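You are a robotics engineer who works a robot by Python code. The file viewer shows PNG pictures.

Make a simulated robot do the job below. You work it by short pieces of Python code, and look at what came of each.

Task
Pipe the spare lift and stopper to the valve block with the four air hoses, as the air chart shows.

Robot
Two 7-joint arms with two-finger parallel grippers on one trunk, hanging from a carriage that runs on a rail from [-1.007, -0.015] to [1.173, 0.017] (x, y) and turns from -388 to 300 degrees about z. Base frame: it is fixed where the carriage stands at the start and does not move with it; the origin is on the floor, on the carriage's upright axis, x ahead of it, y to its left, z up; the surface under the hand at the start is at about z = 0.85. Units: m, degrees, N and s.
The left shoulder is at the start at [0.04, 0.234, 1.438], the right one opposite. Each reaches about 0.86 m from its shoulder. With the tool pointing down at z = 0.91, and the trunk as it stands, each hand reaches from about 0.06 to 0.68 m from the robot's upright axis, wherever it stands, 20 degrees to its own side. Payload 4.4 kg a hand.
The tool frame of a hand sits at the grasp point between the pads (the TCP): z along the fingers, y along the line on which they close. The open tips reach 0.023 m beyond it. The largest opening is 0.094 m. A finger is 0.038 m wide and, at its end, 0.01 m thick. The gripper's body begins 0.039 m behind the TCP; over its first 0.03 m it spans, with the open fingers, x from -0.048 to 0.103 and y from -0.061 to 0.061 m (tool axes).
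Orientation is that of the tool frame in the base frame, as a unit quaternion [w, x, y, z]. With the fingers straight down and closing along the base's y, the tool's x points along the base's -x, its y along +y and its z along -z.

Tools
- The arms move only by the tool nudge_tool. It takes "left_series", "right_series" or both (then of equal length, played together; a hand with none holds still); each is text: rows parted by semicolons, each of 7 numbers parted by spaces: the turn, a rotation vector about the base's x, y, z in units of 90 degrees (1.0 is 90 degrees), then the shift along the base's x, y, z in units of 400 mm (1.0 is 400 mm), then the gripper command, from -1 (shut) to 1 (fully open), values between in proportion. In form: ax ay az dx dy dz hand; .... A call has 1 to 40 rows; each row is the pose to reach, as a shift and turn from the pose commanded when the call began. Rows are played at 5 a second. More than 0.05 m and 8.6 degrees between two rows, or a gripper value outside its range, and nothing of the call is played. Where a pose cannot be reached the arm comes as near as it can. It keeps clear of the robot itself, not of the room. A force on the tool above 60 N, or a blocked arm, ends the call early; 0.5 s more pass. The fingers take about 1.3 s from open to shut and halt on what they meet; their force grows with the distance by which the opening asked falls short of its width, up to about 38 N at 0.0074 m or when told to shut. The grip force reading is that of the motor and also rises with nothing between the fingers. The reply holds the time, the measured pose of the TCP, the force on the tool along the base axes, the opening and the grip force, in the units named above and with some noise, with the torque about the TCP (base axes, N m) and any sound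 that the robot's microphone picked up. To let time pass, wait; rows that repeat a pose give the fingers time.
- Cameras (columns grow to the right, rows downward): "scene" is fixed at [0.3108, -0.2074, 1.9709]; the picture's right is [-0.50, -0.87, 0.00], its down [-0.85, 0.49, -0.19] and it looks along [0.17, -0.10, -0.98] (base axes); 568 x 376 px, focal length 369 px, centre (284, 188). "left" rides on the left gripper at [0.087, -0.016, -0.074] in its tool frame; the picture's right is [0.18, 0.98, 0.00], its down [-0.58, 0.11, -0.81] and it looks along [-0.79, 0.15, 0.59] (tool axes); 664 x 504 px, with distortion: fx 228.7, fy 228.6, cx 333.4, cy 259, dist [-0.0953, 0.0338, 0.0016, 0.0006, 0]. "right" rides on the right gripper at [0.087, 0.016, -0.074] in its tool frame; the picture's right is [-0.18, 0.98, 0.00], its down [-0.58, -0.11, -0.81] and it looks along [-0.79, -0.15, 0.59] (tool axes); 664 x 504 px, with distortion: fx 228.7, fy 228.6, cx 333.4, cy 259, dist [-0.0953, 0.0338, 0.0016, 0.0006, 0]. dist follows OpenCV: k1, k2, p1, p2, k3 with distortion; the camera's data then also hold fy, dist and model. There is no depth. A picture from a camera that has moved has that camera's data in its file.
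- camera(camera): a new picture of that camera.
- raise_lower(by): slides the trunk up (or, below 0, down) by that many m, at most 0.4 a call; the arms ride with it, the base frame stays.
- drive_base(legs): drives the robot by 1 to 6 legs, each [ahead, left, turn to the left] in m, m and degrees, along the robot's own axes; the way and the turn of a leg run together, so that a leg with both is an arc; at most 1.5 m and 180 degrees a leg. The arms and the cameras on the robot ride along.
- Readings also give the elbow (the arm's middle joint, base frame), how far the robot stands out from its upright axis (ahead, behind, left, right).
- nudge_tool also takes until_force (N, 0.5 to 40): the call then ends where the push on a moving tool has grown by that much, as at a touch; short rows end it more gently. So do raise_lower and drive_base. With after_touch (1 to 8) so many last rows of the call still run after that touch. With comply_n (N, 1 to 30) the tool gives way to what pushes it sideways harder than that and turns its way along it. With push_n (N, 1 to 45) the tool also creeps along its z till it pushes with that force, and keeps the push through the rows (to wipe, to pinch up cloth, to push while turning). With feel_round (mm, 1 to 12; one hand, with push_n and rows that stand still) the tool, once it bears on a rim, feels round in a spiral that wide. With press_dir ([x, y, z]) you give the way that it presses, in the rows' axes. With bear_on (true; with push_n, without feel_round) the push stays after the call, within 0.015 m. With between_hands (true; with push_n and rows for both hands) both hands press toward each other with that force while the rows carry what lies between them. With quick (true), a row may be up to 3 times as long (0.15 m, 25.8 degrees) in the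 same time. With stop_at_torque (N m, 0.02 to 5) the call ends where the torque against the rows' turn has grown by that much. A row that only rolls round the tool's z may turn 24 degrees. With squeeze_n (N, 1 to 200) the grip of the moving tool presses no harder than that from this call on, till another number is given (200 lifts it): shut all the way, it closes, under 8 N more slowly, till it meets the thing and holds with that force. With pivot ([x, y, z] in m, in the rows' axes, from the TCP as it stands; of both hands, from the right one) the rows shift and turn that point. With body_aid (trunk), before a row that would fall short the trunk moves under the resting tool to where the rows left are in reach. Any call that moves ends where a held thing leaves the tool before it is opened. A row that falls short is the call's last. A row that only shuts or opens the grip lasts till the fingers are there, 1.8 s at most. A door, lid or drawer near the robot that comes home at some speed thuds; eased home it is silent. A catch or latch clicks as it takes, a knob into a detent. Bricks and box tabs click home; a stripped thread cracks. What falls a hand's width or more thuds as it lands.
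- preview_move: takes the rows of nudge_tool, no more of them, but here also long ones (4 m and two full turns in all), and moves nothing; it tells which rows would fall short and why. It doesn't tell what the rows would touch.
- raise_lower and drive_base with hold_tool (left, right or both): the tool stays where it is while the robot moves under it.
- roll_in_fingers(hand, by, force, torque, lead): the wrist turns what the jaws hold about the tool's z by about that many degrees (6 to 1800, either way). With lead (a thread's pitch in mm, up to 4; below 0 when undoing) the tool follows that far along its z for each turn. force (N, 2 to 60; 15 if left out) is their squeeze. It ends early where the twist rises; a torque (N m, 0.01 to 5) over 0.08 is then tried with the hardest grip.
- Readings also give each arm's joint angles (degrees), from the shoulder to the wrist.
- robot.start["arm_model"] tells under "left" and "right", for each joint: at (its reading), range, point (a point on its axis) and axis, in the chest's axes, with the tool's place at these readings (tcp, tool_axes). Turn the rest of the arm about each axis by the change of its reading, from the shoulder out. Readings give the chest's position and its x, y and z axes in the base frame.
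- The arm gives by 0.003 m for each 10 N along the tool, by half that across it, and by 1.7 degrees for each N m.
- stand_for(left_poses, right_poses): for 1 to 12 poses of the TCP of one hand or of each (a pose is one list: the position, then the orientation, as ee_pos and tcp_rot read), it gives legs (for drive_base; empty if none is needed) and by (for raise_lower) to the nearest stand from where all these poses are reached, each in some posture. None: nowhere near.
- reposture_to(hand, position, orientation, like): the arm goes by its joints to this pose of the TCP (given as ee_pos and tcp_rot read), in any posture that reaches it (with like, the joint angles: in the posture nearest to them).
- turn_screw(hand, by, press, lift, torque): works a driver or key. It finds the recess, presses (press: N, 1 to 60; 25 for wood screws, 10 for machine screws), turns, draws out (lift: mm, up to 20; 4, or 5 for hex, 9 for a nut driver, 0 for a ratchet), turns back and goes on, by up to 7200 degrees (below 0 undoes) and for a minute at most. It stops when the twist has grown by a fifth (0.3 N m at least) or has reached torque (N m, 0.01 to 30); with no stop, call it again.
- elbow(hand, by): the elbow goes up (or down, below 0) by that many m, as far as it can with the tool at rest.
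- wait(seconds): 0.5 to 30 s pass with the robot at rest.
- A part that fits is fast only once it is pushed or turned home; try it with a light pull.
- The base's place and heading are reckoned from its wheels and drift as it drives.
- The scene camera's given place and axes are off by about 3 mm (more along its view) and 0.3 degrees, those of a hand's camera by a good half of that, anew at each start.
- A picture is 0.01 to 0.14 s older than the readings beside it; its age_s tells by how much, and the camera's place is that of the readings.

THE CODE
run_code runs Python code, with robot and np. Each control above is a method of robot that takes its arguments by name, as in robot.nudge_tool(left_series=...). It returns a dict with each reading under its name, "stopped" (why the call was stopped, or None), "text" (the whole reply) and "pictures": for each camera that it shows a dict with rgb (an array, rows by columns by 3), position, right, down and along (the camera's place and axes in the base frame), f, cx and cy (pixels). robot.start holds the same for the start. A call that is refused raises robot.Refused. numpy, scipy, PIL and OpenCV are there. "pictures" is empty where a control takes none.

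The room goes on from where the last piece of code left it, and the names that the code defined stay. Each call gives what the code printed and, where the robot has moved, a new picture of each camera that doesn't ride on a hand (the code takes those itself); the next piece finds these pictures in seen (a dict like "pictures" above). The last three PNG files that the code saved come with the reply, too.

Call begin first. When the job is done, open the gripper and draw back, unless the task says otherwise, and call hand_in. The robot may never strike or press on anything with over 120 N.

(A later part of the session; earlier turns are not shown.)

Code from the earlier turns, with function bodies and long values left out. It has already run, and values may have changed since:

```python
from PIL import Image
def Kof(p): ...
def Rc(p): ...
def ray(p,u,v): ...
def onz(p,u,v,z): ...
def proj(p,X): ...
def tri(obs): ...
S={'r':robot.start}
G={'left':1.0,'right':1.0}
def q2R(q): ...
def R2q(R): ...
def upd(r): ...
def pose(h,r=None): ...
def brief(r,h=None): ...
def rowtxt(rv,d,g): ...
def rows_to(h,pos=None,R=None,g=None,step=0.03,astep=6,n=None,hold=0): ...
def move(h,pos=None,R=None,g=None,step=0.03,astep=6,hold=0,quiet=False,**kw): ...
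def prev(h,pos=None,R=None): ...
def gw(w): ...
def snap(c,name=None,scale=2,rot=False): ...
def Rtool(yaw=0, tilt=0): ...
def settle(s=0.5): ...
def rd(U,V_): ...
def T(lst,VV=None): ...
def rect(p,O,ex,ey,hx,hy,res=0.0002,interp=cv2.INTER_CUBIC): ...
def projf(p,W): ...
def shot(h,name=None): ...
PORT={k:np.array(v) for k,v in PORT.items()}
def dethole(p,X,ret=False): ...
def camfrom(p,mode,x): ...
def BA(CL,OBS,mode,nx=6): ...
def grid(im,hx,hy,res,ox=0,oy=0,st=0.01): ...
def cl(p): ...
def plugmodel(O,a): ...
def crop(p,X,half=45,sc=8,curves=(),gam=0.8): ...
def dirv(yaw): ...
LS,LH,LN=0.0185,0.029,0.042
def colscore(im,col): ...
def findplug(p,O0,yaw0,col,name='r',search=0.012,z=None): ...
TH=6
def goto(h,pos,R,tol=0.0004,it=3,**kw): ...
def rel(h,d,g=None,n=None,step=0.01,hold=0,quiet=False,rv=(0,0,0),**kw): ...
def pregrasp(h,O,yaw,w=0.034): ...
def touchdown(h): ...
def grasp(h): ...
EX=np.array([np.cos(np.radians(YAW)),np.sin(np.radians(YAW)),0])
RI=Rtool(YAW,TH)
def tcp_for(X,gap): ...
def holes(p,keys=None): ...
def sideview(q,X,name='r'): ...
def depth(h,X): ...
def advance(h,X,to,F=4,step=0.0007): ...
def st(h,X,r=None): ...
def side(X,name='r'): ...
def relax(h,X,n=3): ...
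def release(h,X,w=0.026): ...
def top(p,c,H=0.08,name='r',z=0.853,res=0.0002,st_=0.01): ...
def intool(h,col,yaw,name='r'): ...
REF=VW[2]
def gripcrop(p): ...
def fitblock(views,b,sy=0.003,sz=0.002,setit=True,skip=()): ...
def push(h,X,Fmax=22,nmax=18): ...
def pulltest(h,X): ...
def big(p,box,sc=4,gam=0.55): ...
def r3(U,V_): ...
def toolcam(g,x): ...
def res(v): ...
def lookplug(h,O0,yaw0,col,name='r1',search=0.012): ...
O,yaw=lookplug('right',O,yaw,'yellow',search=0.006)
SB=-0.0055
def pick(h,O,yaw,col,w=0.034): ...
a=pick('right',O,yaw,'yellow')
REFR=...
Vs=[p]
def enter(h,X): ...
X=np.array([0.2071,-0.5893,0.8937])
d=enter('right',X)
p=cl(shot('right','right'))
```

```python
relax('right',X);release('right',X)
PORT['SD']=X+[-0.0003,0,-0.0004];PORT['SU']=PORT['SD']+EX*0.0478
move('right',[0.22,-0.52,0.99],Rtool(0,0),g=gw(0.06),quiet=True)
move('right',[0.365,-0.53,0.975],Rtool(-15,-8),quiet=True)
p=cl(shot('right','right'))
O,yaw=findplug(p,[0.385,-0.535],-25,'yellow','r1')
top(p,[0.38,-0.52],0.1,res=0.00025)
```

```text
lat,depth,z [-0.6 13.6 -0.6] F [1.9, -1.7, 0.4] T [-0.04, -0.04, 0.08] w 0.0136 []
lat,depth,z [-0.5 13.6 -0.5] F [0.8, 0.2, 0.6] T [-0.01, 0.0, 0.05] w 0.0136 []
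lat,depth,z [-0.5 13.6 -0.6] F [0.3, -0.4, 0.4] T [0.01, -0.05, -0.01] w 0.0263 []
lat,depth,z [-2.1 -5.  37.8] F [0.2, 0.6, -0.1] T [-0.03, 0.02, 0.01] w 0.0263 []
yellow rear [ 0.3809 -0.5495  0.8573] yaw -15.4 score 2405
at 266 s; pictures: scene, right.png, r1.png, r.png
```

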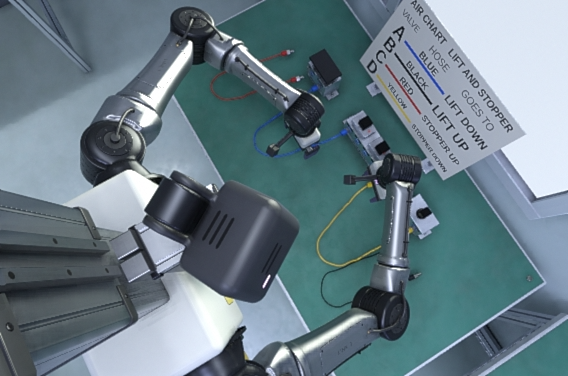

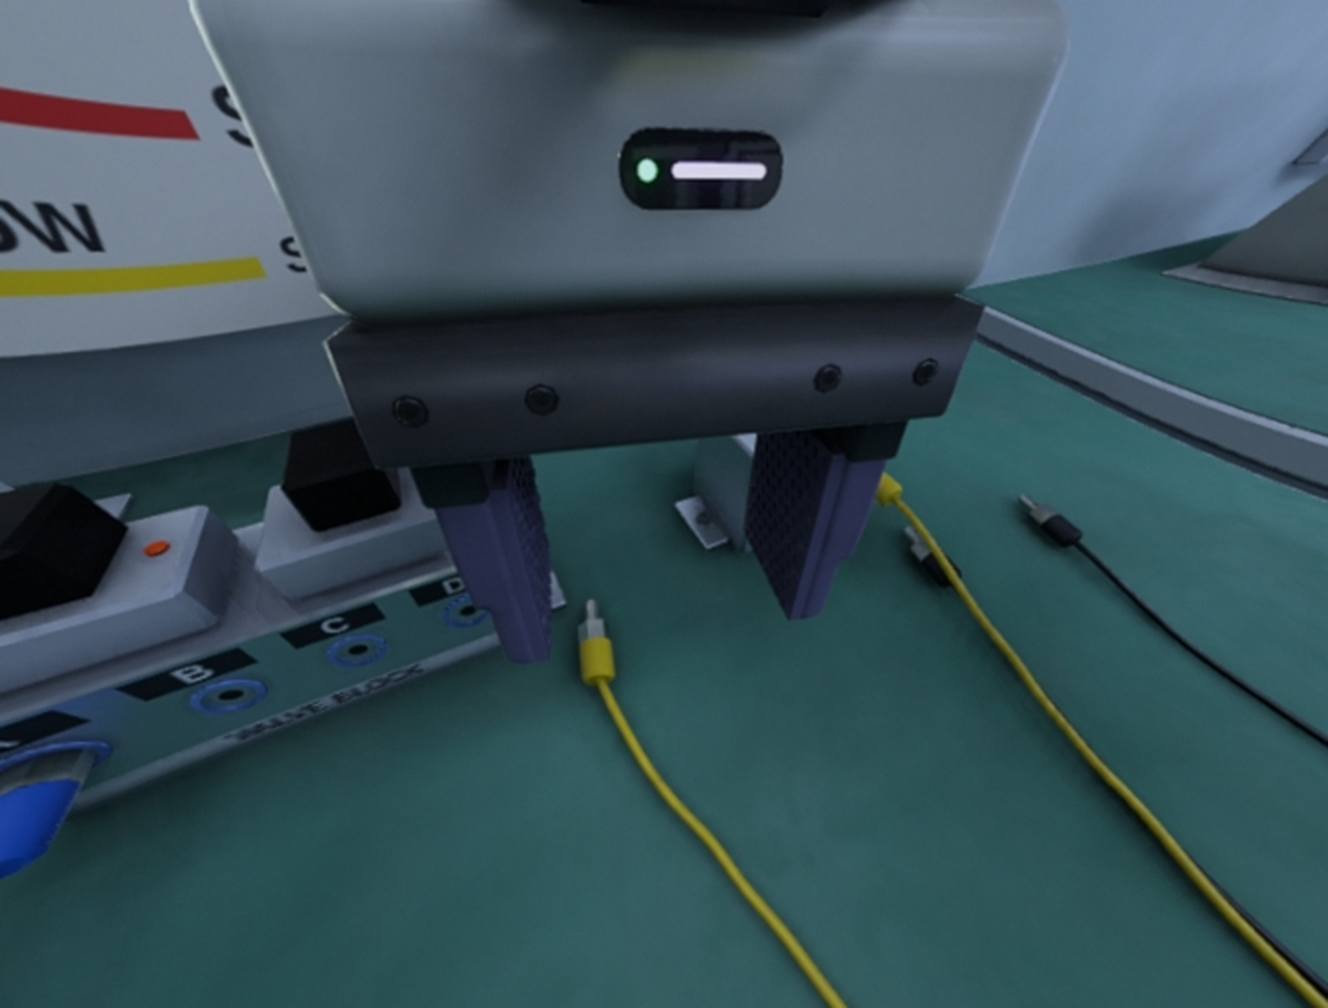

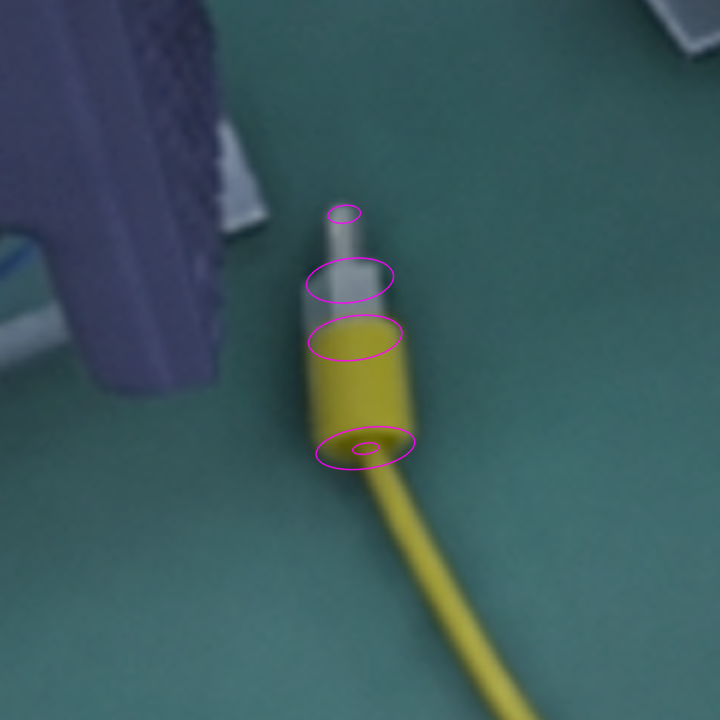

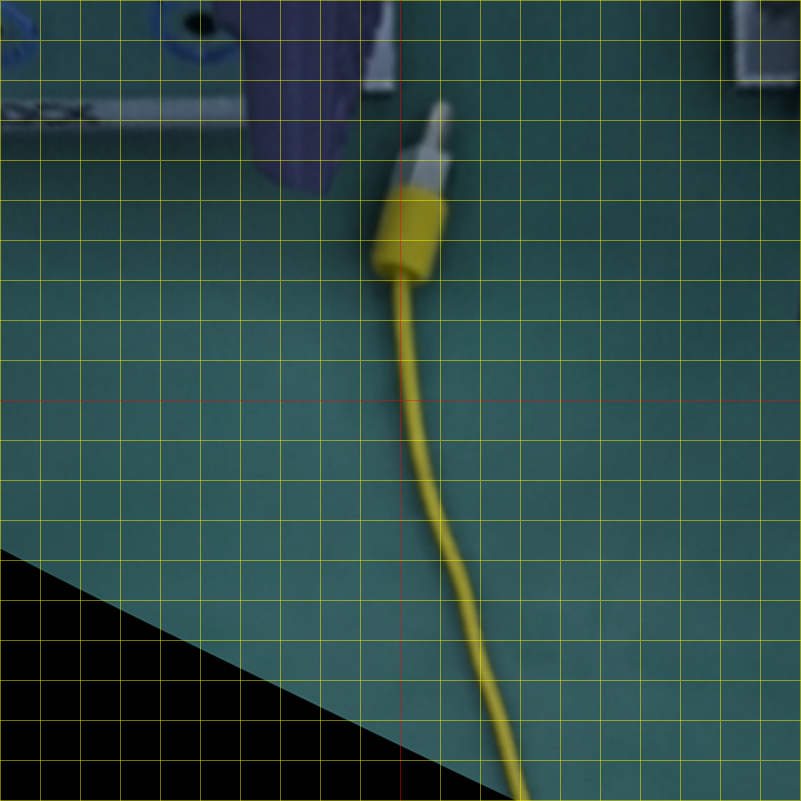

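```python
gy=-6;c=O+dirv(gy)*SB+[-0.0015,0,0]
move('right',[c[0],c[1]+0.004,0.93],Rtool(gy,TH),g=gw(0.032),quiet=True,hold=1)
goto('right',[c[0],c[1],0.905],Rtool(gy,TH))
r=move('right',[c[0],c[1],0.881],Rtool(gy,TH),step=0.002,until_force=3)
if not r['stopped']:
    r=touchdown('right')
    a=intool('right','yellow',gy,'r1')
p=cl(shot('right','right'))
```

```text
right t 271.9 pos [0.3811, -0.5444, 0.8821] q [0.033, 0.743, 0.667, -0.036] F [0.3, -0.3, 0.2] T [0.01, -0.02, 0.0] w 0.0324 gf 0.1
right joints allow a turn about the tool's z of: [140.0, -250.0]
touch True [0.3807, -0.5439, 0.8744] [-0.1, 0.1, 0.5]
[0.3807, -0.5438, 0.8744] [0.5, -1.0, -0.2]
yellow rear [ 0.3819 -0.5491  0.8573] yaw -14.2 score 2244
rear ahead of tcp 5.0 lat 1.9 dz -17.1
at 276 s; pictures: scene, r1.png, right.png
```

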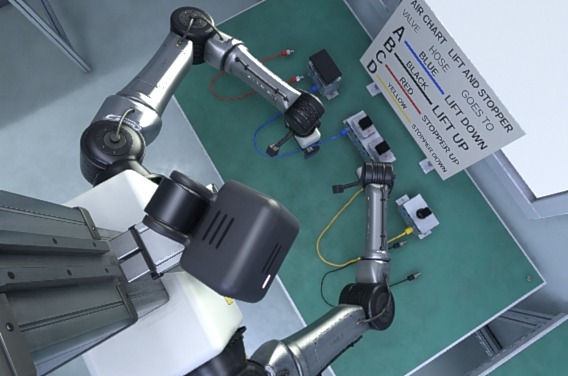

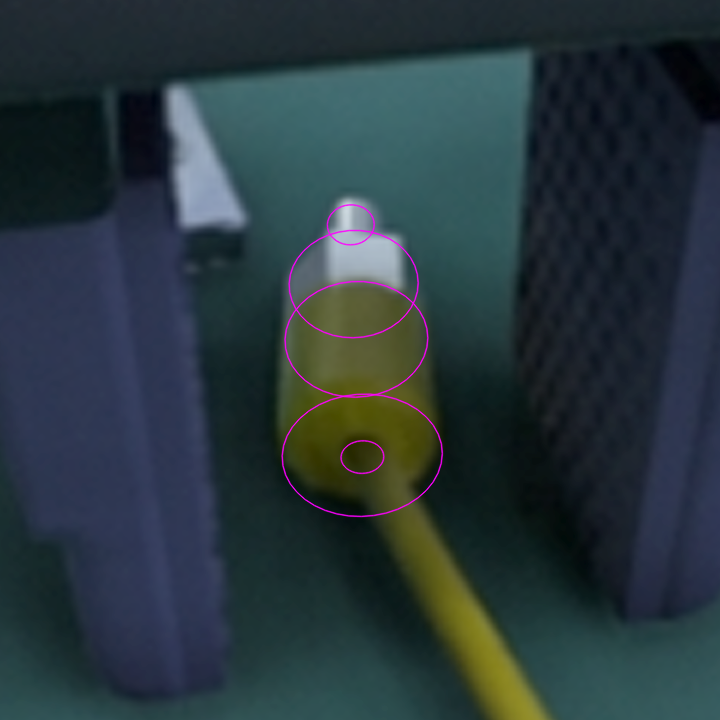

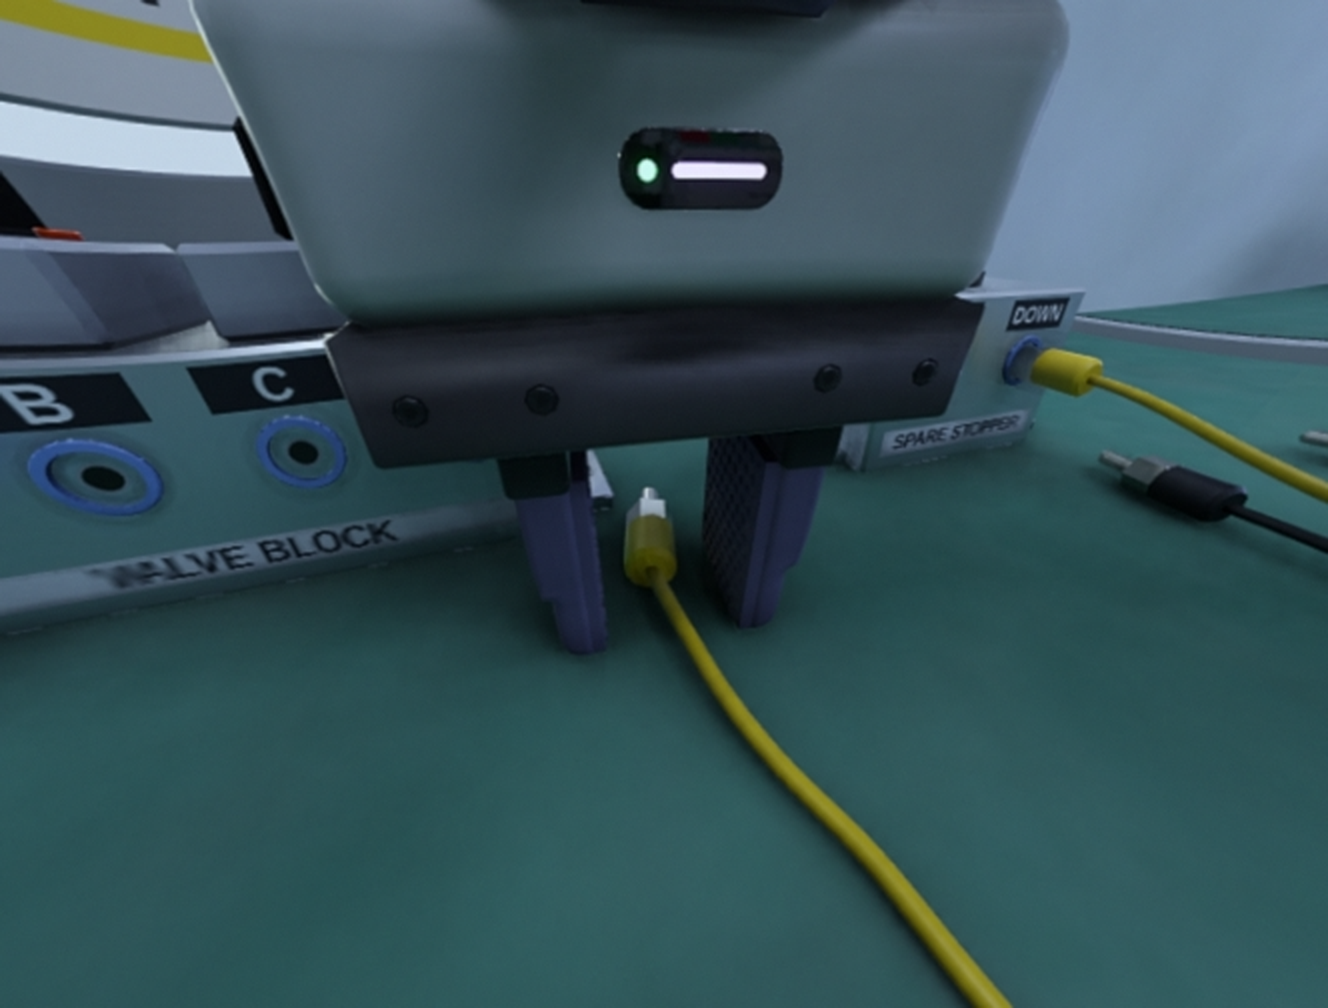

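```python
grasp('right')
rel('right',[0,0.008,0.006],n=2,quiet=True)
rel('right',[0,0.025,0.035],step=0.01,quiet=True)
TIPD=0.048
move('right',tcp_for(PORT['D'],0.025)+[0.04,0,0.005],RI,step=0.012,quiet=True)
goto('right',tcp_for(PORT['D'],0.007),RI,step=0.01)
p=cl(shot('right','right'));holes(p,'BCD');fitblock([p],'V');print(depth('right',PORT['D']))
Image.fromarray(np.hstack([gripcrop(REFR),gripcrop(p)])).save('r.png')
```

```text
right t 277.8 pos [0.3806, -0.5439, 0.8744] q [0.034, 0.743, 0.667, -0.037] F [-0.1, -0.5, -0.2] T [-0.01, -0.01, 0.01] w 0.0133 gf 37.9
right joints allow a turn about the tool's z of: [140.0, -250.0]
right t 278.3 pos [0.3806, -0.5439, 0.8744] q [0.034, 0.743, 0.667, -0.037] F [-0.4, -0.3, 0.3] T [0.0, -0.01, -0.01] w 0.0133 gf 38.0
   B at [ 0.5126 -0.5846  0.8938] off [-0.9  0.   0.7] dia 6.9
   C at [ 0.4686 -0.5853  0.8937] off [-0.9  0.   0.6] dia 7.0
V ['B', 'C'] shift [-0.9  0.1  0.6] A [ 0.5567 -0.5839  0.8938] res px [-0.03 -0.07  0.03  0.06]
[-0.3 -5.8 -1.9]
at 286 s; pictures: scene, right.png, r.png
```

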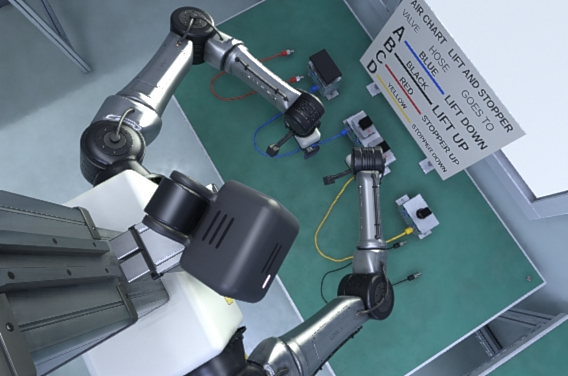

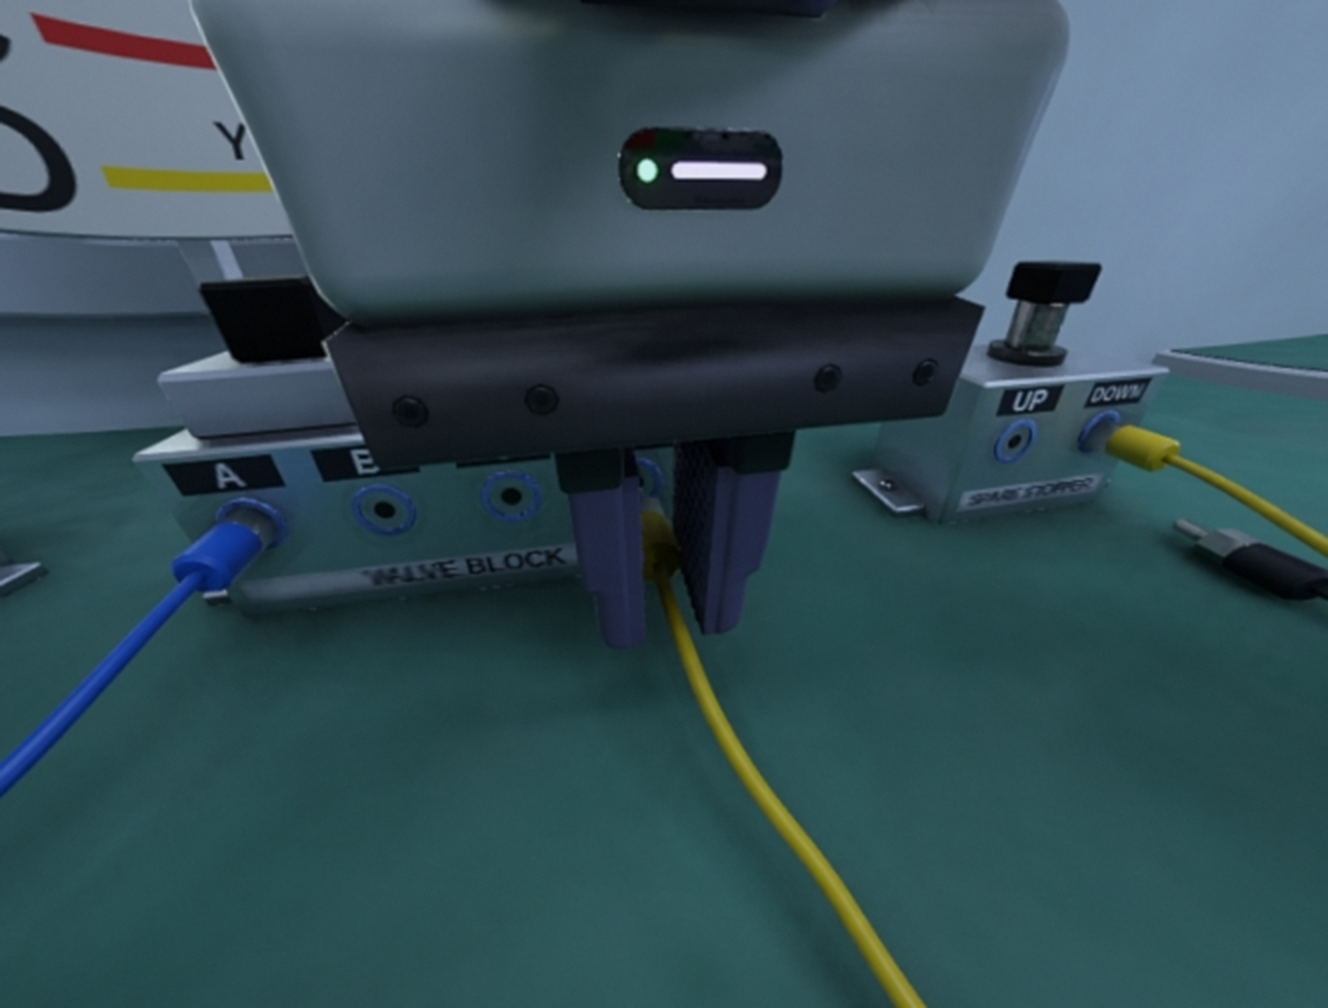

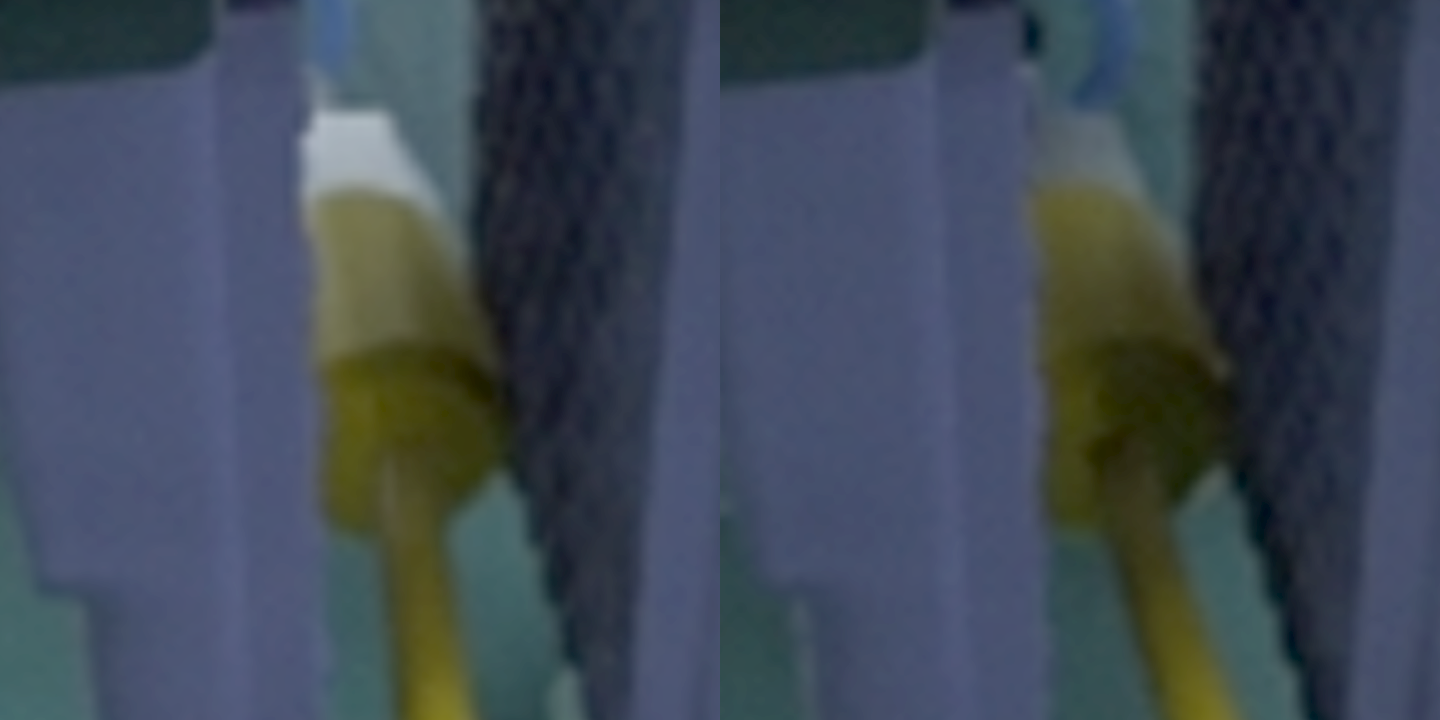

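```python
X=PORT['D']+[-0.0002,0,-0.0003]
d=enter('right',X);ok=False
if d>2.8:
    ok=push('right',X)
    if ok: ok=pulltest('right',X)
if ok:
    relax('right',X);release('right',X)
p=cl(shot('right','right'))
```

```text
lat,depth,z [ 1.3 -3.6 -0.4] F [0.8, 0.5, -0.5] T [0.0, -0.04, 0.01] w 0.0133 None []
lat,depth,z [-0.7 -1.1  0.1] F [0.2, -0.8, -0.8] T [0.01, 0.01, 0.04] w 0.0133 None []
lat,depth,z [-0.6  3.3 -0.5] F [0.0, 1.1, -1.1] T [-0.01, 0.02, 0.06] w 0.0133 stopped in row 12 (right hand): the force on the tool changed by as mu []
lat,depth,z [-0.6  3.3 -0.5] F [0.2, 1.9, 1.0] T [0.0, 0.01, 0.08] w 0.0133 []
lat,depth,z [-0.6  3.5 -0.4] F [0.9, 4.5, 0.5] T [0.08, -0.06, 0.05] w 0.0133 []
lat,depth,z [-0.8  5.7 -0.1] F [0.8, 3.7, 0.7] T [0.08, -0.01, 0.03] w 0.0133 []
lat,depth,z [-0.8  5.9  0. ] F [-0.5, 4.1, -1.8] T [0.11, -0.05, 0.03] w 0.0133 []
lat,depth,z [ 0.6  7.8 -0.6] F [0.2, 5.5, -0.5] T [0.11, -0.01, 0.03] w 0.0133 []
lat,depth,z [-0.1  8.9 -0.8] F [-0.1, 8.9, 0.4] T [0.11, -0.01, -0.01] w 0.0133 []
lat,depth,z [-0.3  8.5 -0.6] F [0.5, 11.5, 1.6] T [0.12, -0.01, 0.04] w 0.0133 []
lat,depth,z [-0.6 11.4 -0.5] F [0.0, 9.1, 0.2] T [0.14, -0.02, -0.01] w 0.0133 ['heard: snap']
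lat,depth,z [ 1.1 12.1  0.4] F [-2.0, 10.5, 2.7] T [0.03, 0.0, -0.04] w 0.0133 []
lat,depth,z [ 1.1 12.2  0.5] F [-0.9, 14.8, 2.8] T [0.1, 0.02, -0.05] w 0.0133 []
lat,depth,z [ 1.  12.   0.2] F [0.2, -0.3, -0.8] T [0.06, -0.02, -0.03] w 0.0133 []
lat,depth,z [ 1.  12.   0.1] F [1.5, -3.1, -1.2] T [0.05, 0.0, 0.05] w 0.0133 []
lat,depth,z [ 0.9 11.9  0.1] F [2.5, -6.4, -3.3] T [-0.04, -0.04, 0.12] w 0.0133 []
holds True
lat,depth,z [ 1.  11.9  0. ] F [-0.3, 0.9, 3.0] T [-0.05, -0.02, 0.02] w 0.0133 []
lat,depth,z [ 0.9 11.9  0.1] F [1.6, -1.0, -1.0] T [-0.05, -0.06, 0.05] w 0.0133 []
lat,depth,z [ 1.  12.   0.1] F [1.4, -0.7, 0.6] T [0.0, 0.02, 0.04] w 0.0133 []
lat,depth,z [ 1.  12.   0.1] F [-0.9, 0.1, 0.3] T [-0.02, -0.02, -0.01] w 0.0263 []
lat,depth,z [ 1.9 -4.3 37.2] F [-0.5, 0.5, 0.5] T [-0.02, 0.02, 0.0] w 0.0263 []
at 308 s; pictures: scene, right.png
```

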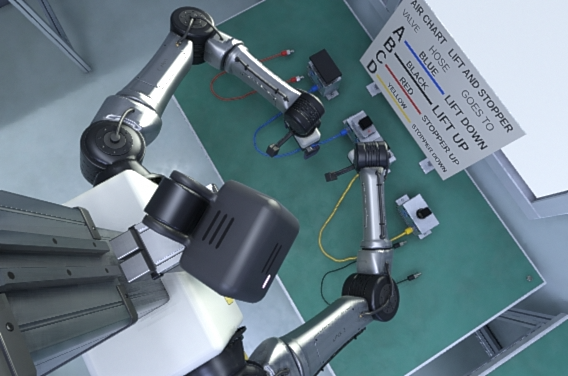

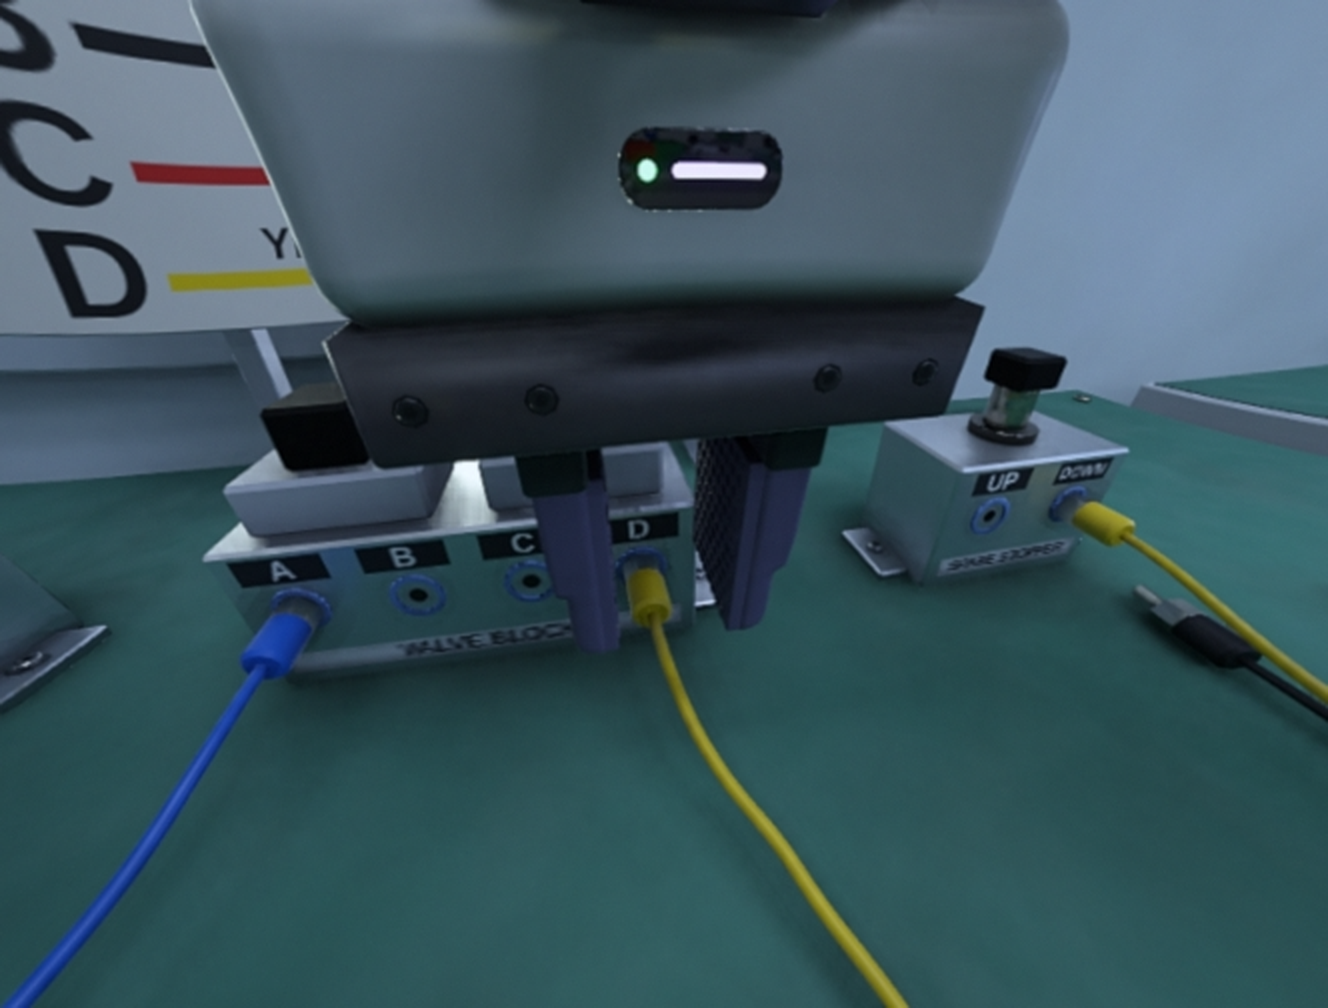

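```python
def move2(pl,Rl,pr_,Rr,gl=None,gr=None,step=0.03,astep=6,hold=1,**kw):
    n=max(len(rows_to('left',pl,Rl,gl,step,astep)),len(rows_to('right',pr_,Rr,gr,step,astep)))
    a=rows_to('left',pl,Rl,gl,n=n,hold=hold);b=rows_to('right',pr_,Rr,gr,n=n,hold=hold)
    if gl is not None:G['left']=gl
    if gr is not None:G['right']=gr
    r=upd(robot.nudge_tool(left_series=';'.join(a),right_series=';'.join(b),**kw));brief(r);return r
move('right',[0.40,-0.50,1.0],Rtool(0,0),g=gw(0.06),quiet=True)
move2([0.53,-0.48,1.0],Rtool(0,0),[0.29,-0.48,1.0],Rtool(0,0),gl=gw(0.06))
r=upd(robot.drive_base(legs=[[0,0.44,0]]));brief(r);print(r['robot x, y, heading'],r['chest axes'])
pl=cl(shot('left','left'));pr=cl(shot('right','right'))
holes(pr);holes(pl)
```

```text
left t 310.1 pos [0.5299, -0.4797, 1.0001] q [0.001, 0.706, 0.708, -0.001] F [-0.7, 0.4, 0.1] T [0.02, 0.0, 0.02] w 0.0599 gf 0.1
right t 310.1 pos [0.2894, -0.4793, 1.0016] q [-0.001, 0.707, 0.707, 0.001] F [-0.3, 0.6, -0.3] T [-0.02, 0.01, -0.02] w 0.0604 gf 0.0
left joints allow a turn about the tool's z of: [240.0, -120.0] | right joints allow a turn about the tool's z of: [120.0, -240.0]
left t 313.1 pos [0.9674, -0.4731, 0.9997] q [0.001, 0.706, 0.708, -0.001] F [0.1, -0.7, -0.1] T [0.0, -0.03, -0.02] w 0.0599 gf 0.0
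right t 313.1 pos [0.7275, -0.4726, 1.0001] q [-0.001, 0.707, 0.707, 0.001] F [0.0, 0.2, 0.2] T [0.0, -0.02, -0.03] w 0.0604 gf 0.1
[0.8312, 0.0118, -89.6] [[0.002, -1.0, 0.0], [1.0, 0.002, 0.0002], [-0.0002, 0.0, 1.0]]
   B at [ 0.5117 -0.5846  0.8931] off [-1.   0.  -0.7] dia 6.1
   C at [ 0.4674 -0.5852  0.893 ] off [-1.1  0.  -0.7] dia 6.1
   LU at [ 0.7781 -0.5796  0.8939] off [2.6 0.  0.9] dia 6.2
at 314 s; pictures: scene, left.png, right.png
```

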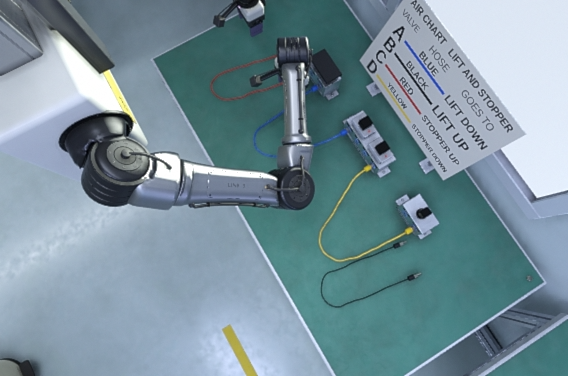

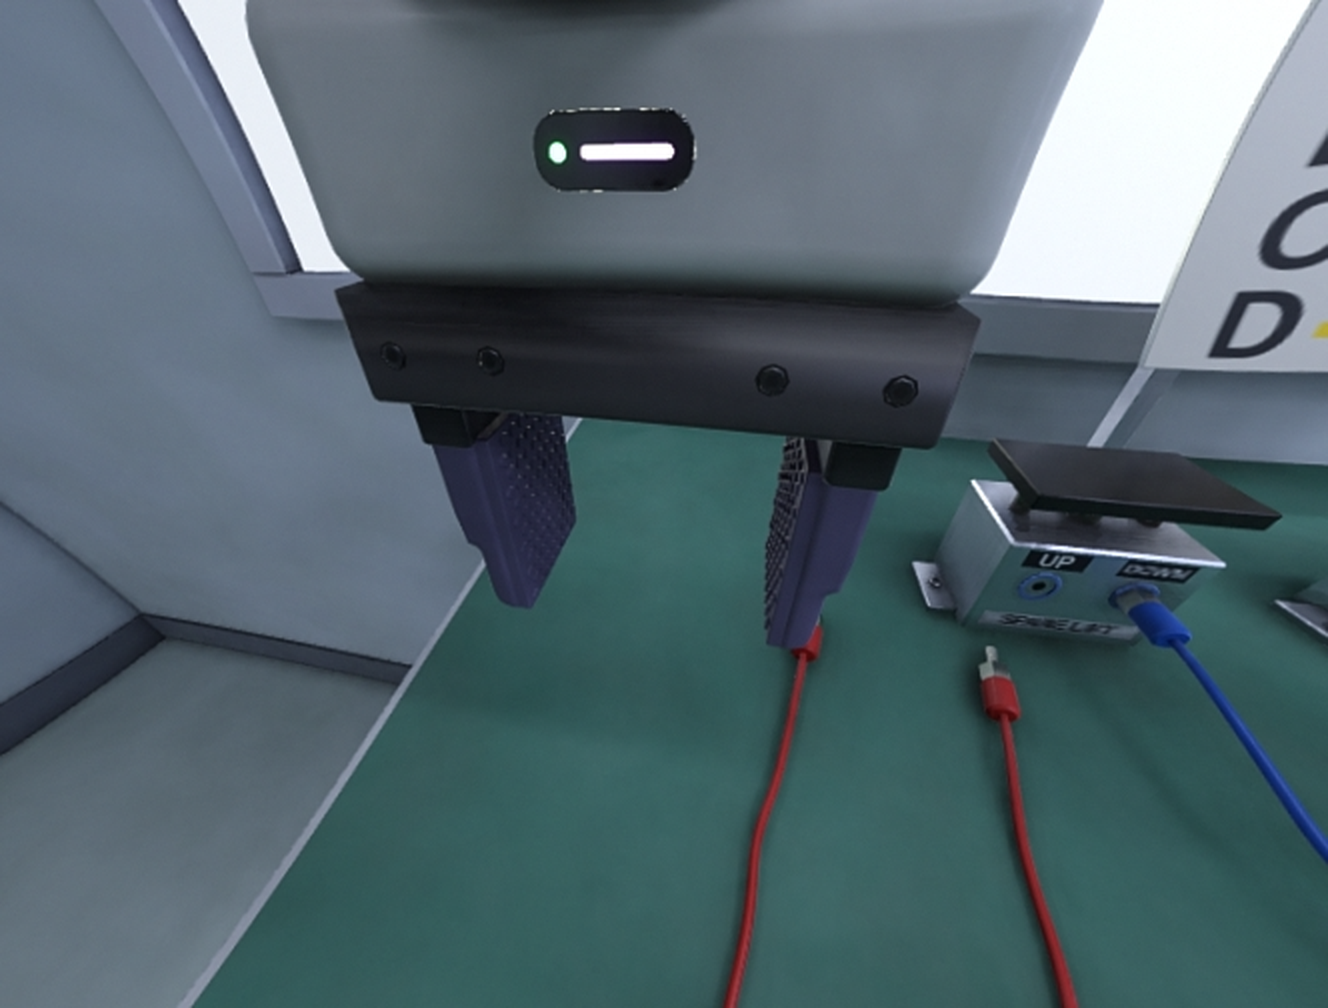

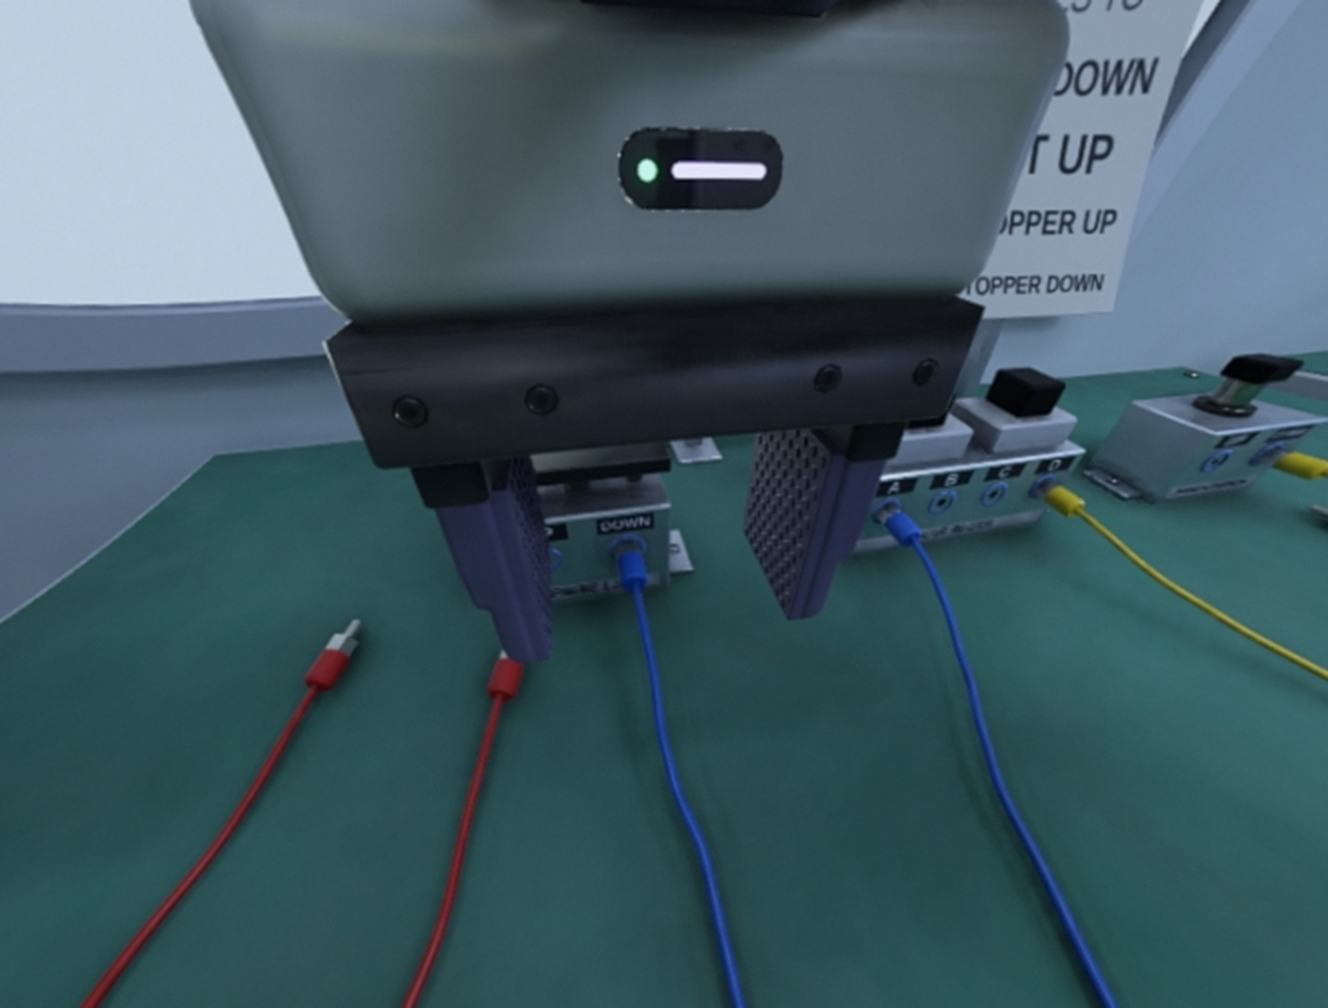

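```python
print('wall corner',onz(pl,*rd(162,640),0.0),onz(pl,*rd(2,752),0.0),'elbow',S['r']['left_elbow'])
O1,y1=findplug(pr,[0.895,-0.54],-20,'red',None)
O2,y2=findplug(pl,[0.80,-0.52],-20,'red',None)
move('right',[0.68,-0.46,1.0],Rtool(0,0),quiet=True)
O1,y1=lookplug('left',O1,y1,'red',search=0.006)
```

```text
wall corner [ 2.4926 -0.8369  0.    ] [ 2.4939 -0.559   0.    ] elbow [1.2565, -0.3186, 1.1724]
red rear [ 0.8998 -0.5428  0.8573] yaw -12.7 score 3220
red rear [ 0.8027 -0.5222  0.8573] yaw -11.7 score 3219
red rear [ 0.8994 -0.5429  0.8573] yaw -11.8 score 2707
at 317 s; pictures: scene, left.png, r1.png
```

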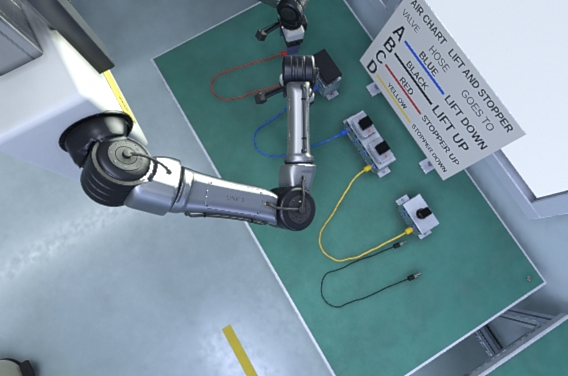

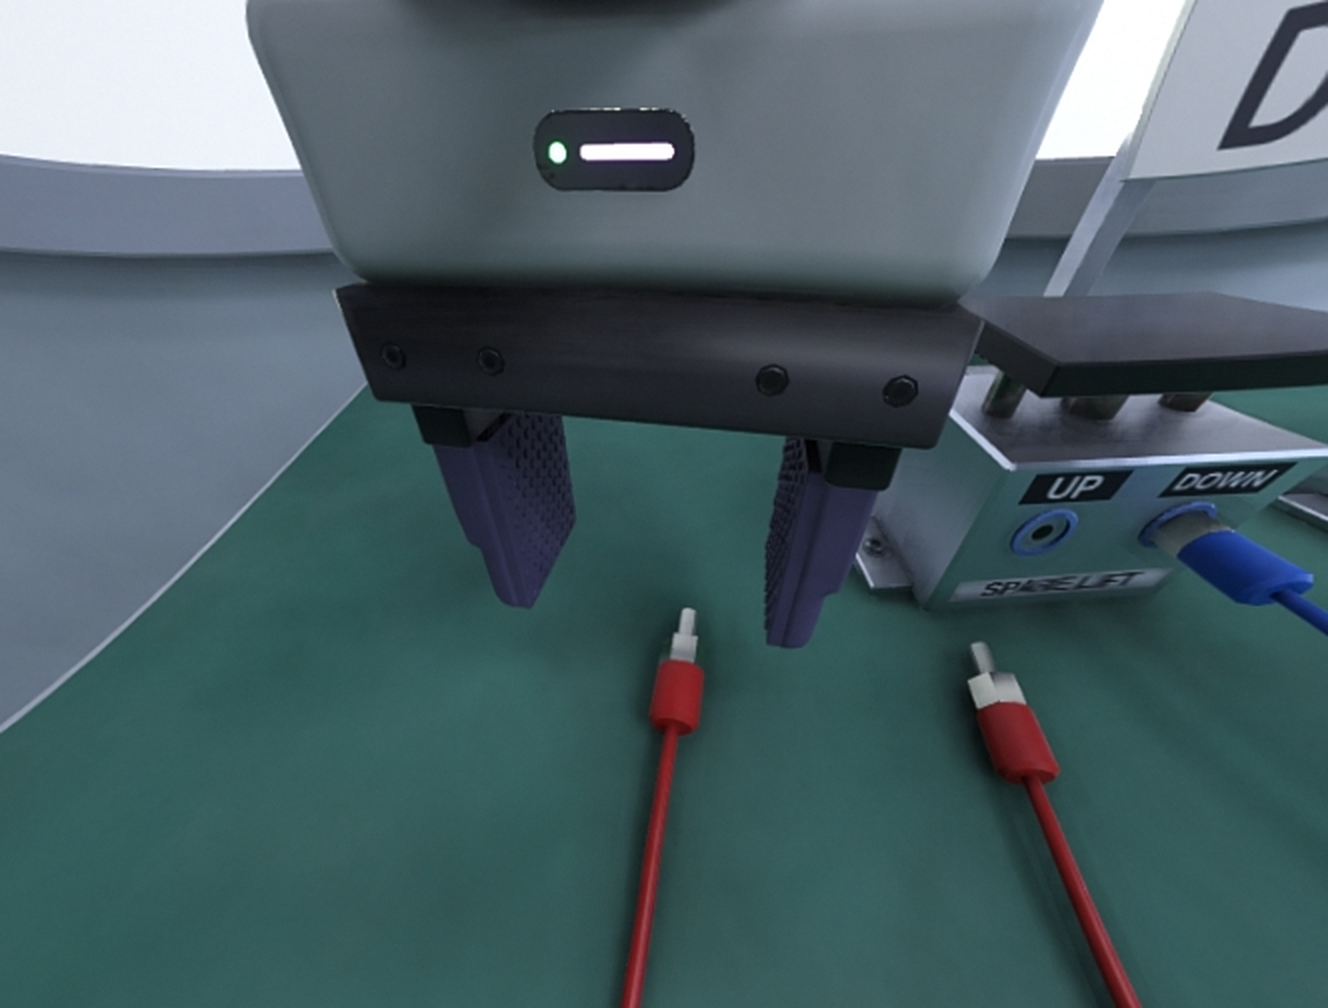

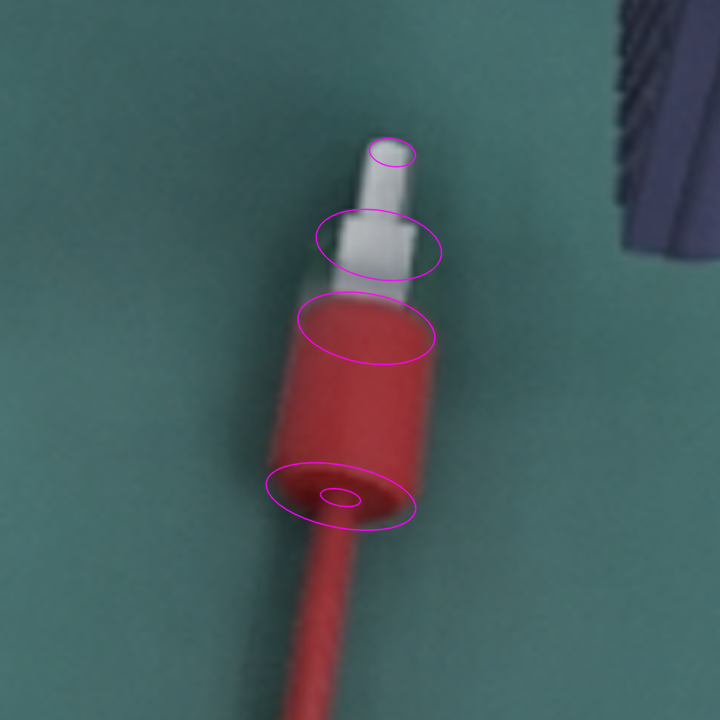

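```python
aL=pick('left',O1,y1,'red')
move('left',[0.99,-0.515,0.925],RI,step=0.012,quiet=True)
pL=cl(shot('left'))
Image.fromarray(np.hstack([gripcrop(REF),gripcrop(pL)])).save('r.png')
move('right',[0.79,-0.50,0.98],Rtool(-10,0),quiet=True)
move('right',[0.795,-0.51,0.925],Rtool(-10,0),quiet=True,hold=1)
p=cl(shot('right','right'))
O2,y2=findplug(p,O2,y2,'red','r2',search=0.015)
```

```text
left t 319.7 pos [0.9, -0.5371, 0.8811] q [0.032, 0.776, 0.629, -0.043] F [-0.4, 0.1, 0.1] T [0.0, 0.01, -0.02] w 0.0339 gf 0.1
left joints allow a turn about the tool's z of: [230.0, -170.0]
touch True [0.9008, -0.5373, 0.8748] [0.0, 1.2, 0.6]
[0.9007, -0.5372, 0.8748] [-0.8, -0.8, -0.2]
red rear [ 0.8995 -0.5431  0.8573] yaw -11.5 score 3418
rear ahead of tcp 6.3 lat 1.2 dz -18.3
left t 324.9 pos [0.9002, -0.5379, 0.8753] q [0.035, 0.776, 0.629, -0.042] F [0.3, -0.5, -0.3] T [-0.02, -0.01, -0.02] w 0.0134 gf 38.1
left joints allow a turn about the tool's z of: [230.0, -170.0]
left t 325.4 pos [0.9002, -0.5379, 0.8753] q [0.035, 0.776, 0.629, -0.042] F [-0.5, -0.3, 0.6] T [-0.01, 0.05, -0.02] w 0.0134 gf 37.8
red rear [ 0.7999 -0.5218  0.8573] yaw -12.1 score 2893
at 332 s; pictures: scene, r.png, right.png, r2.png
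```

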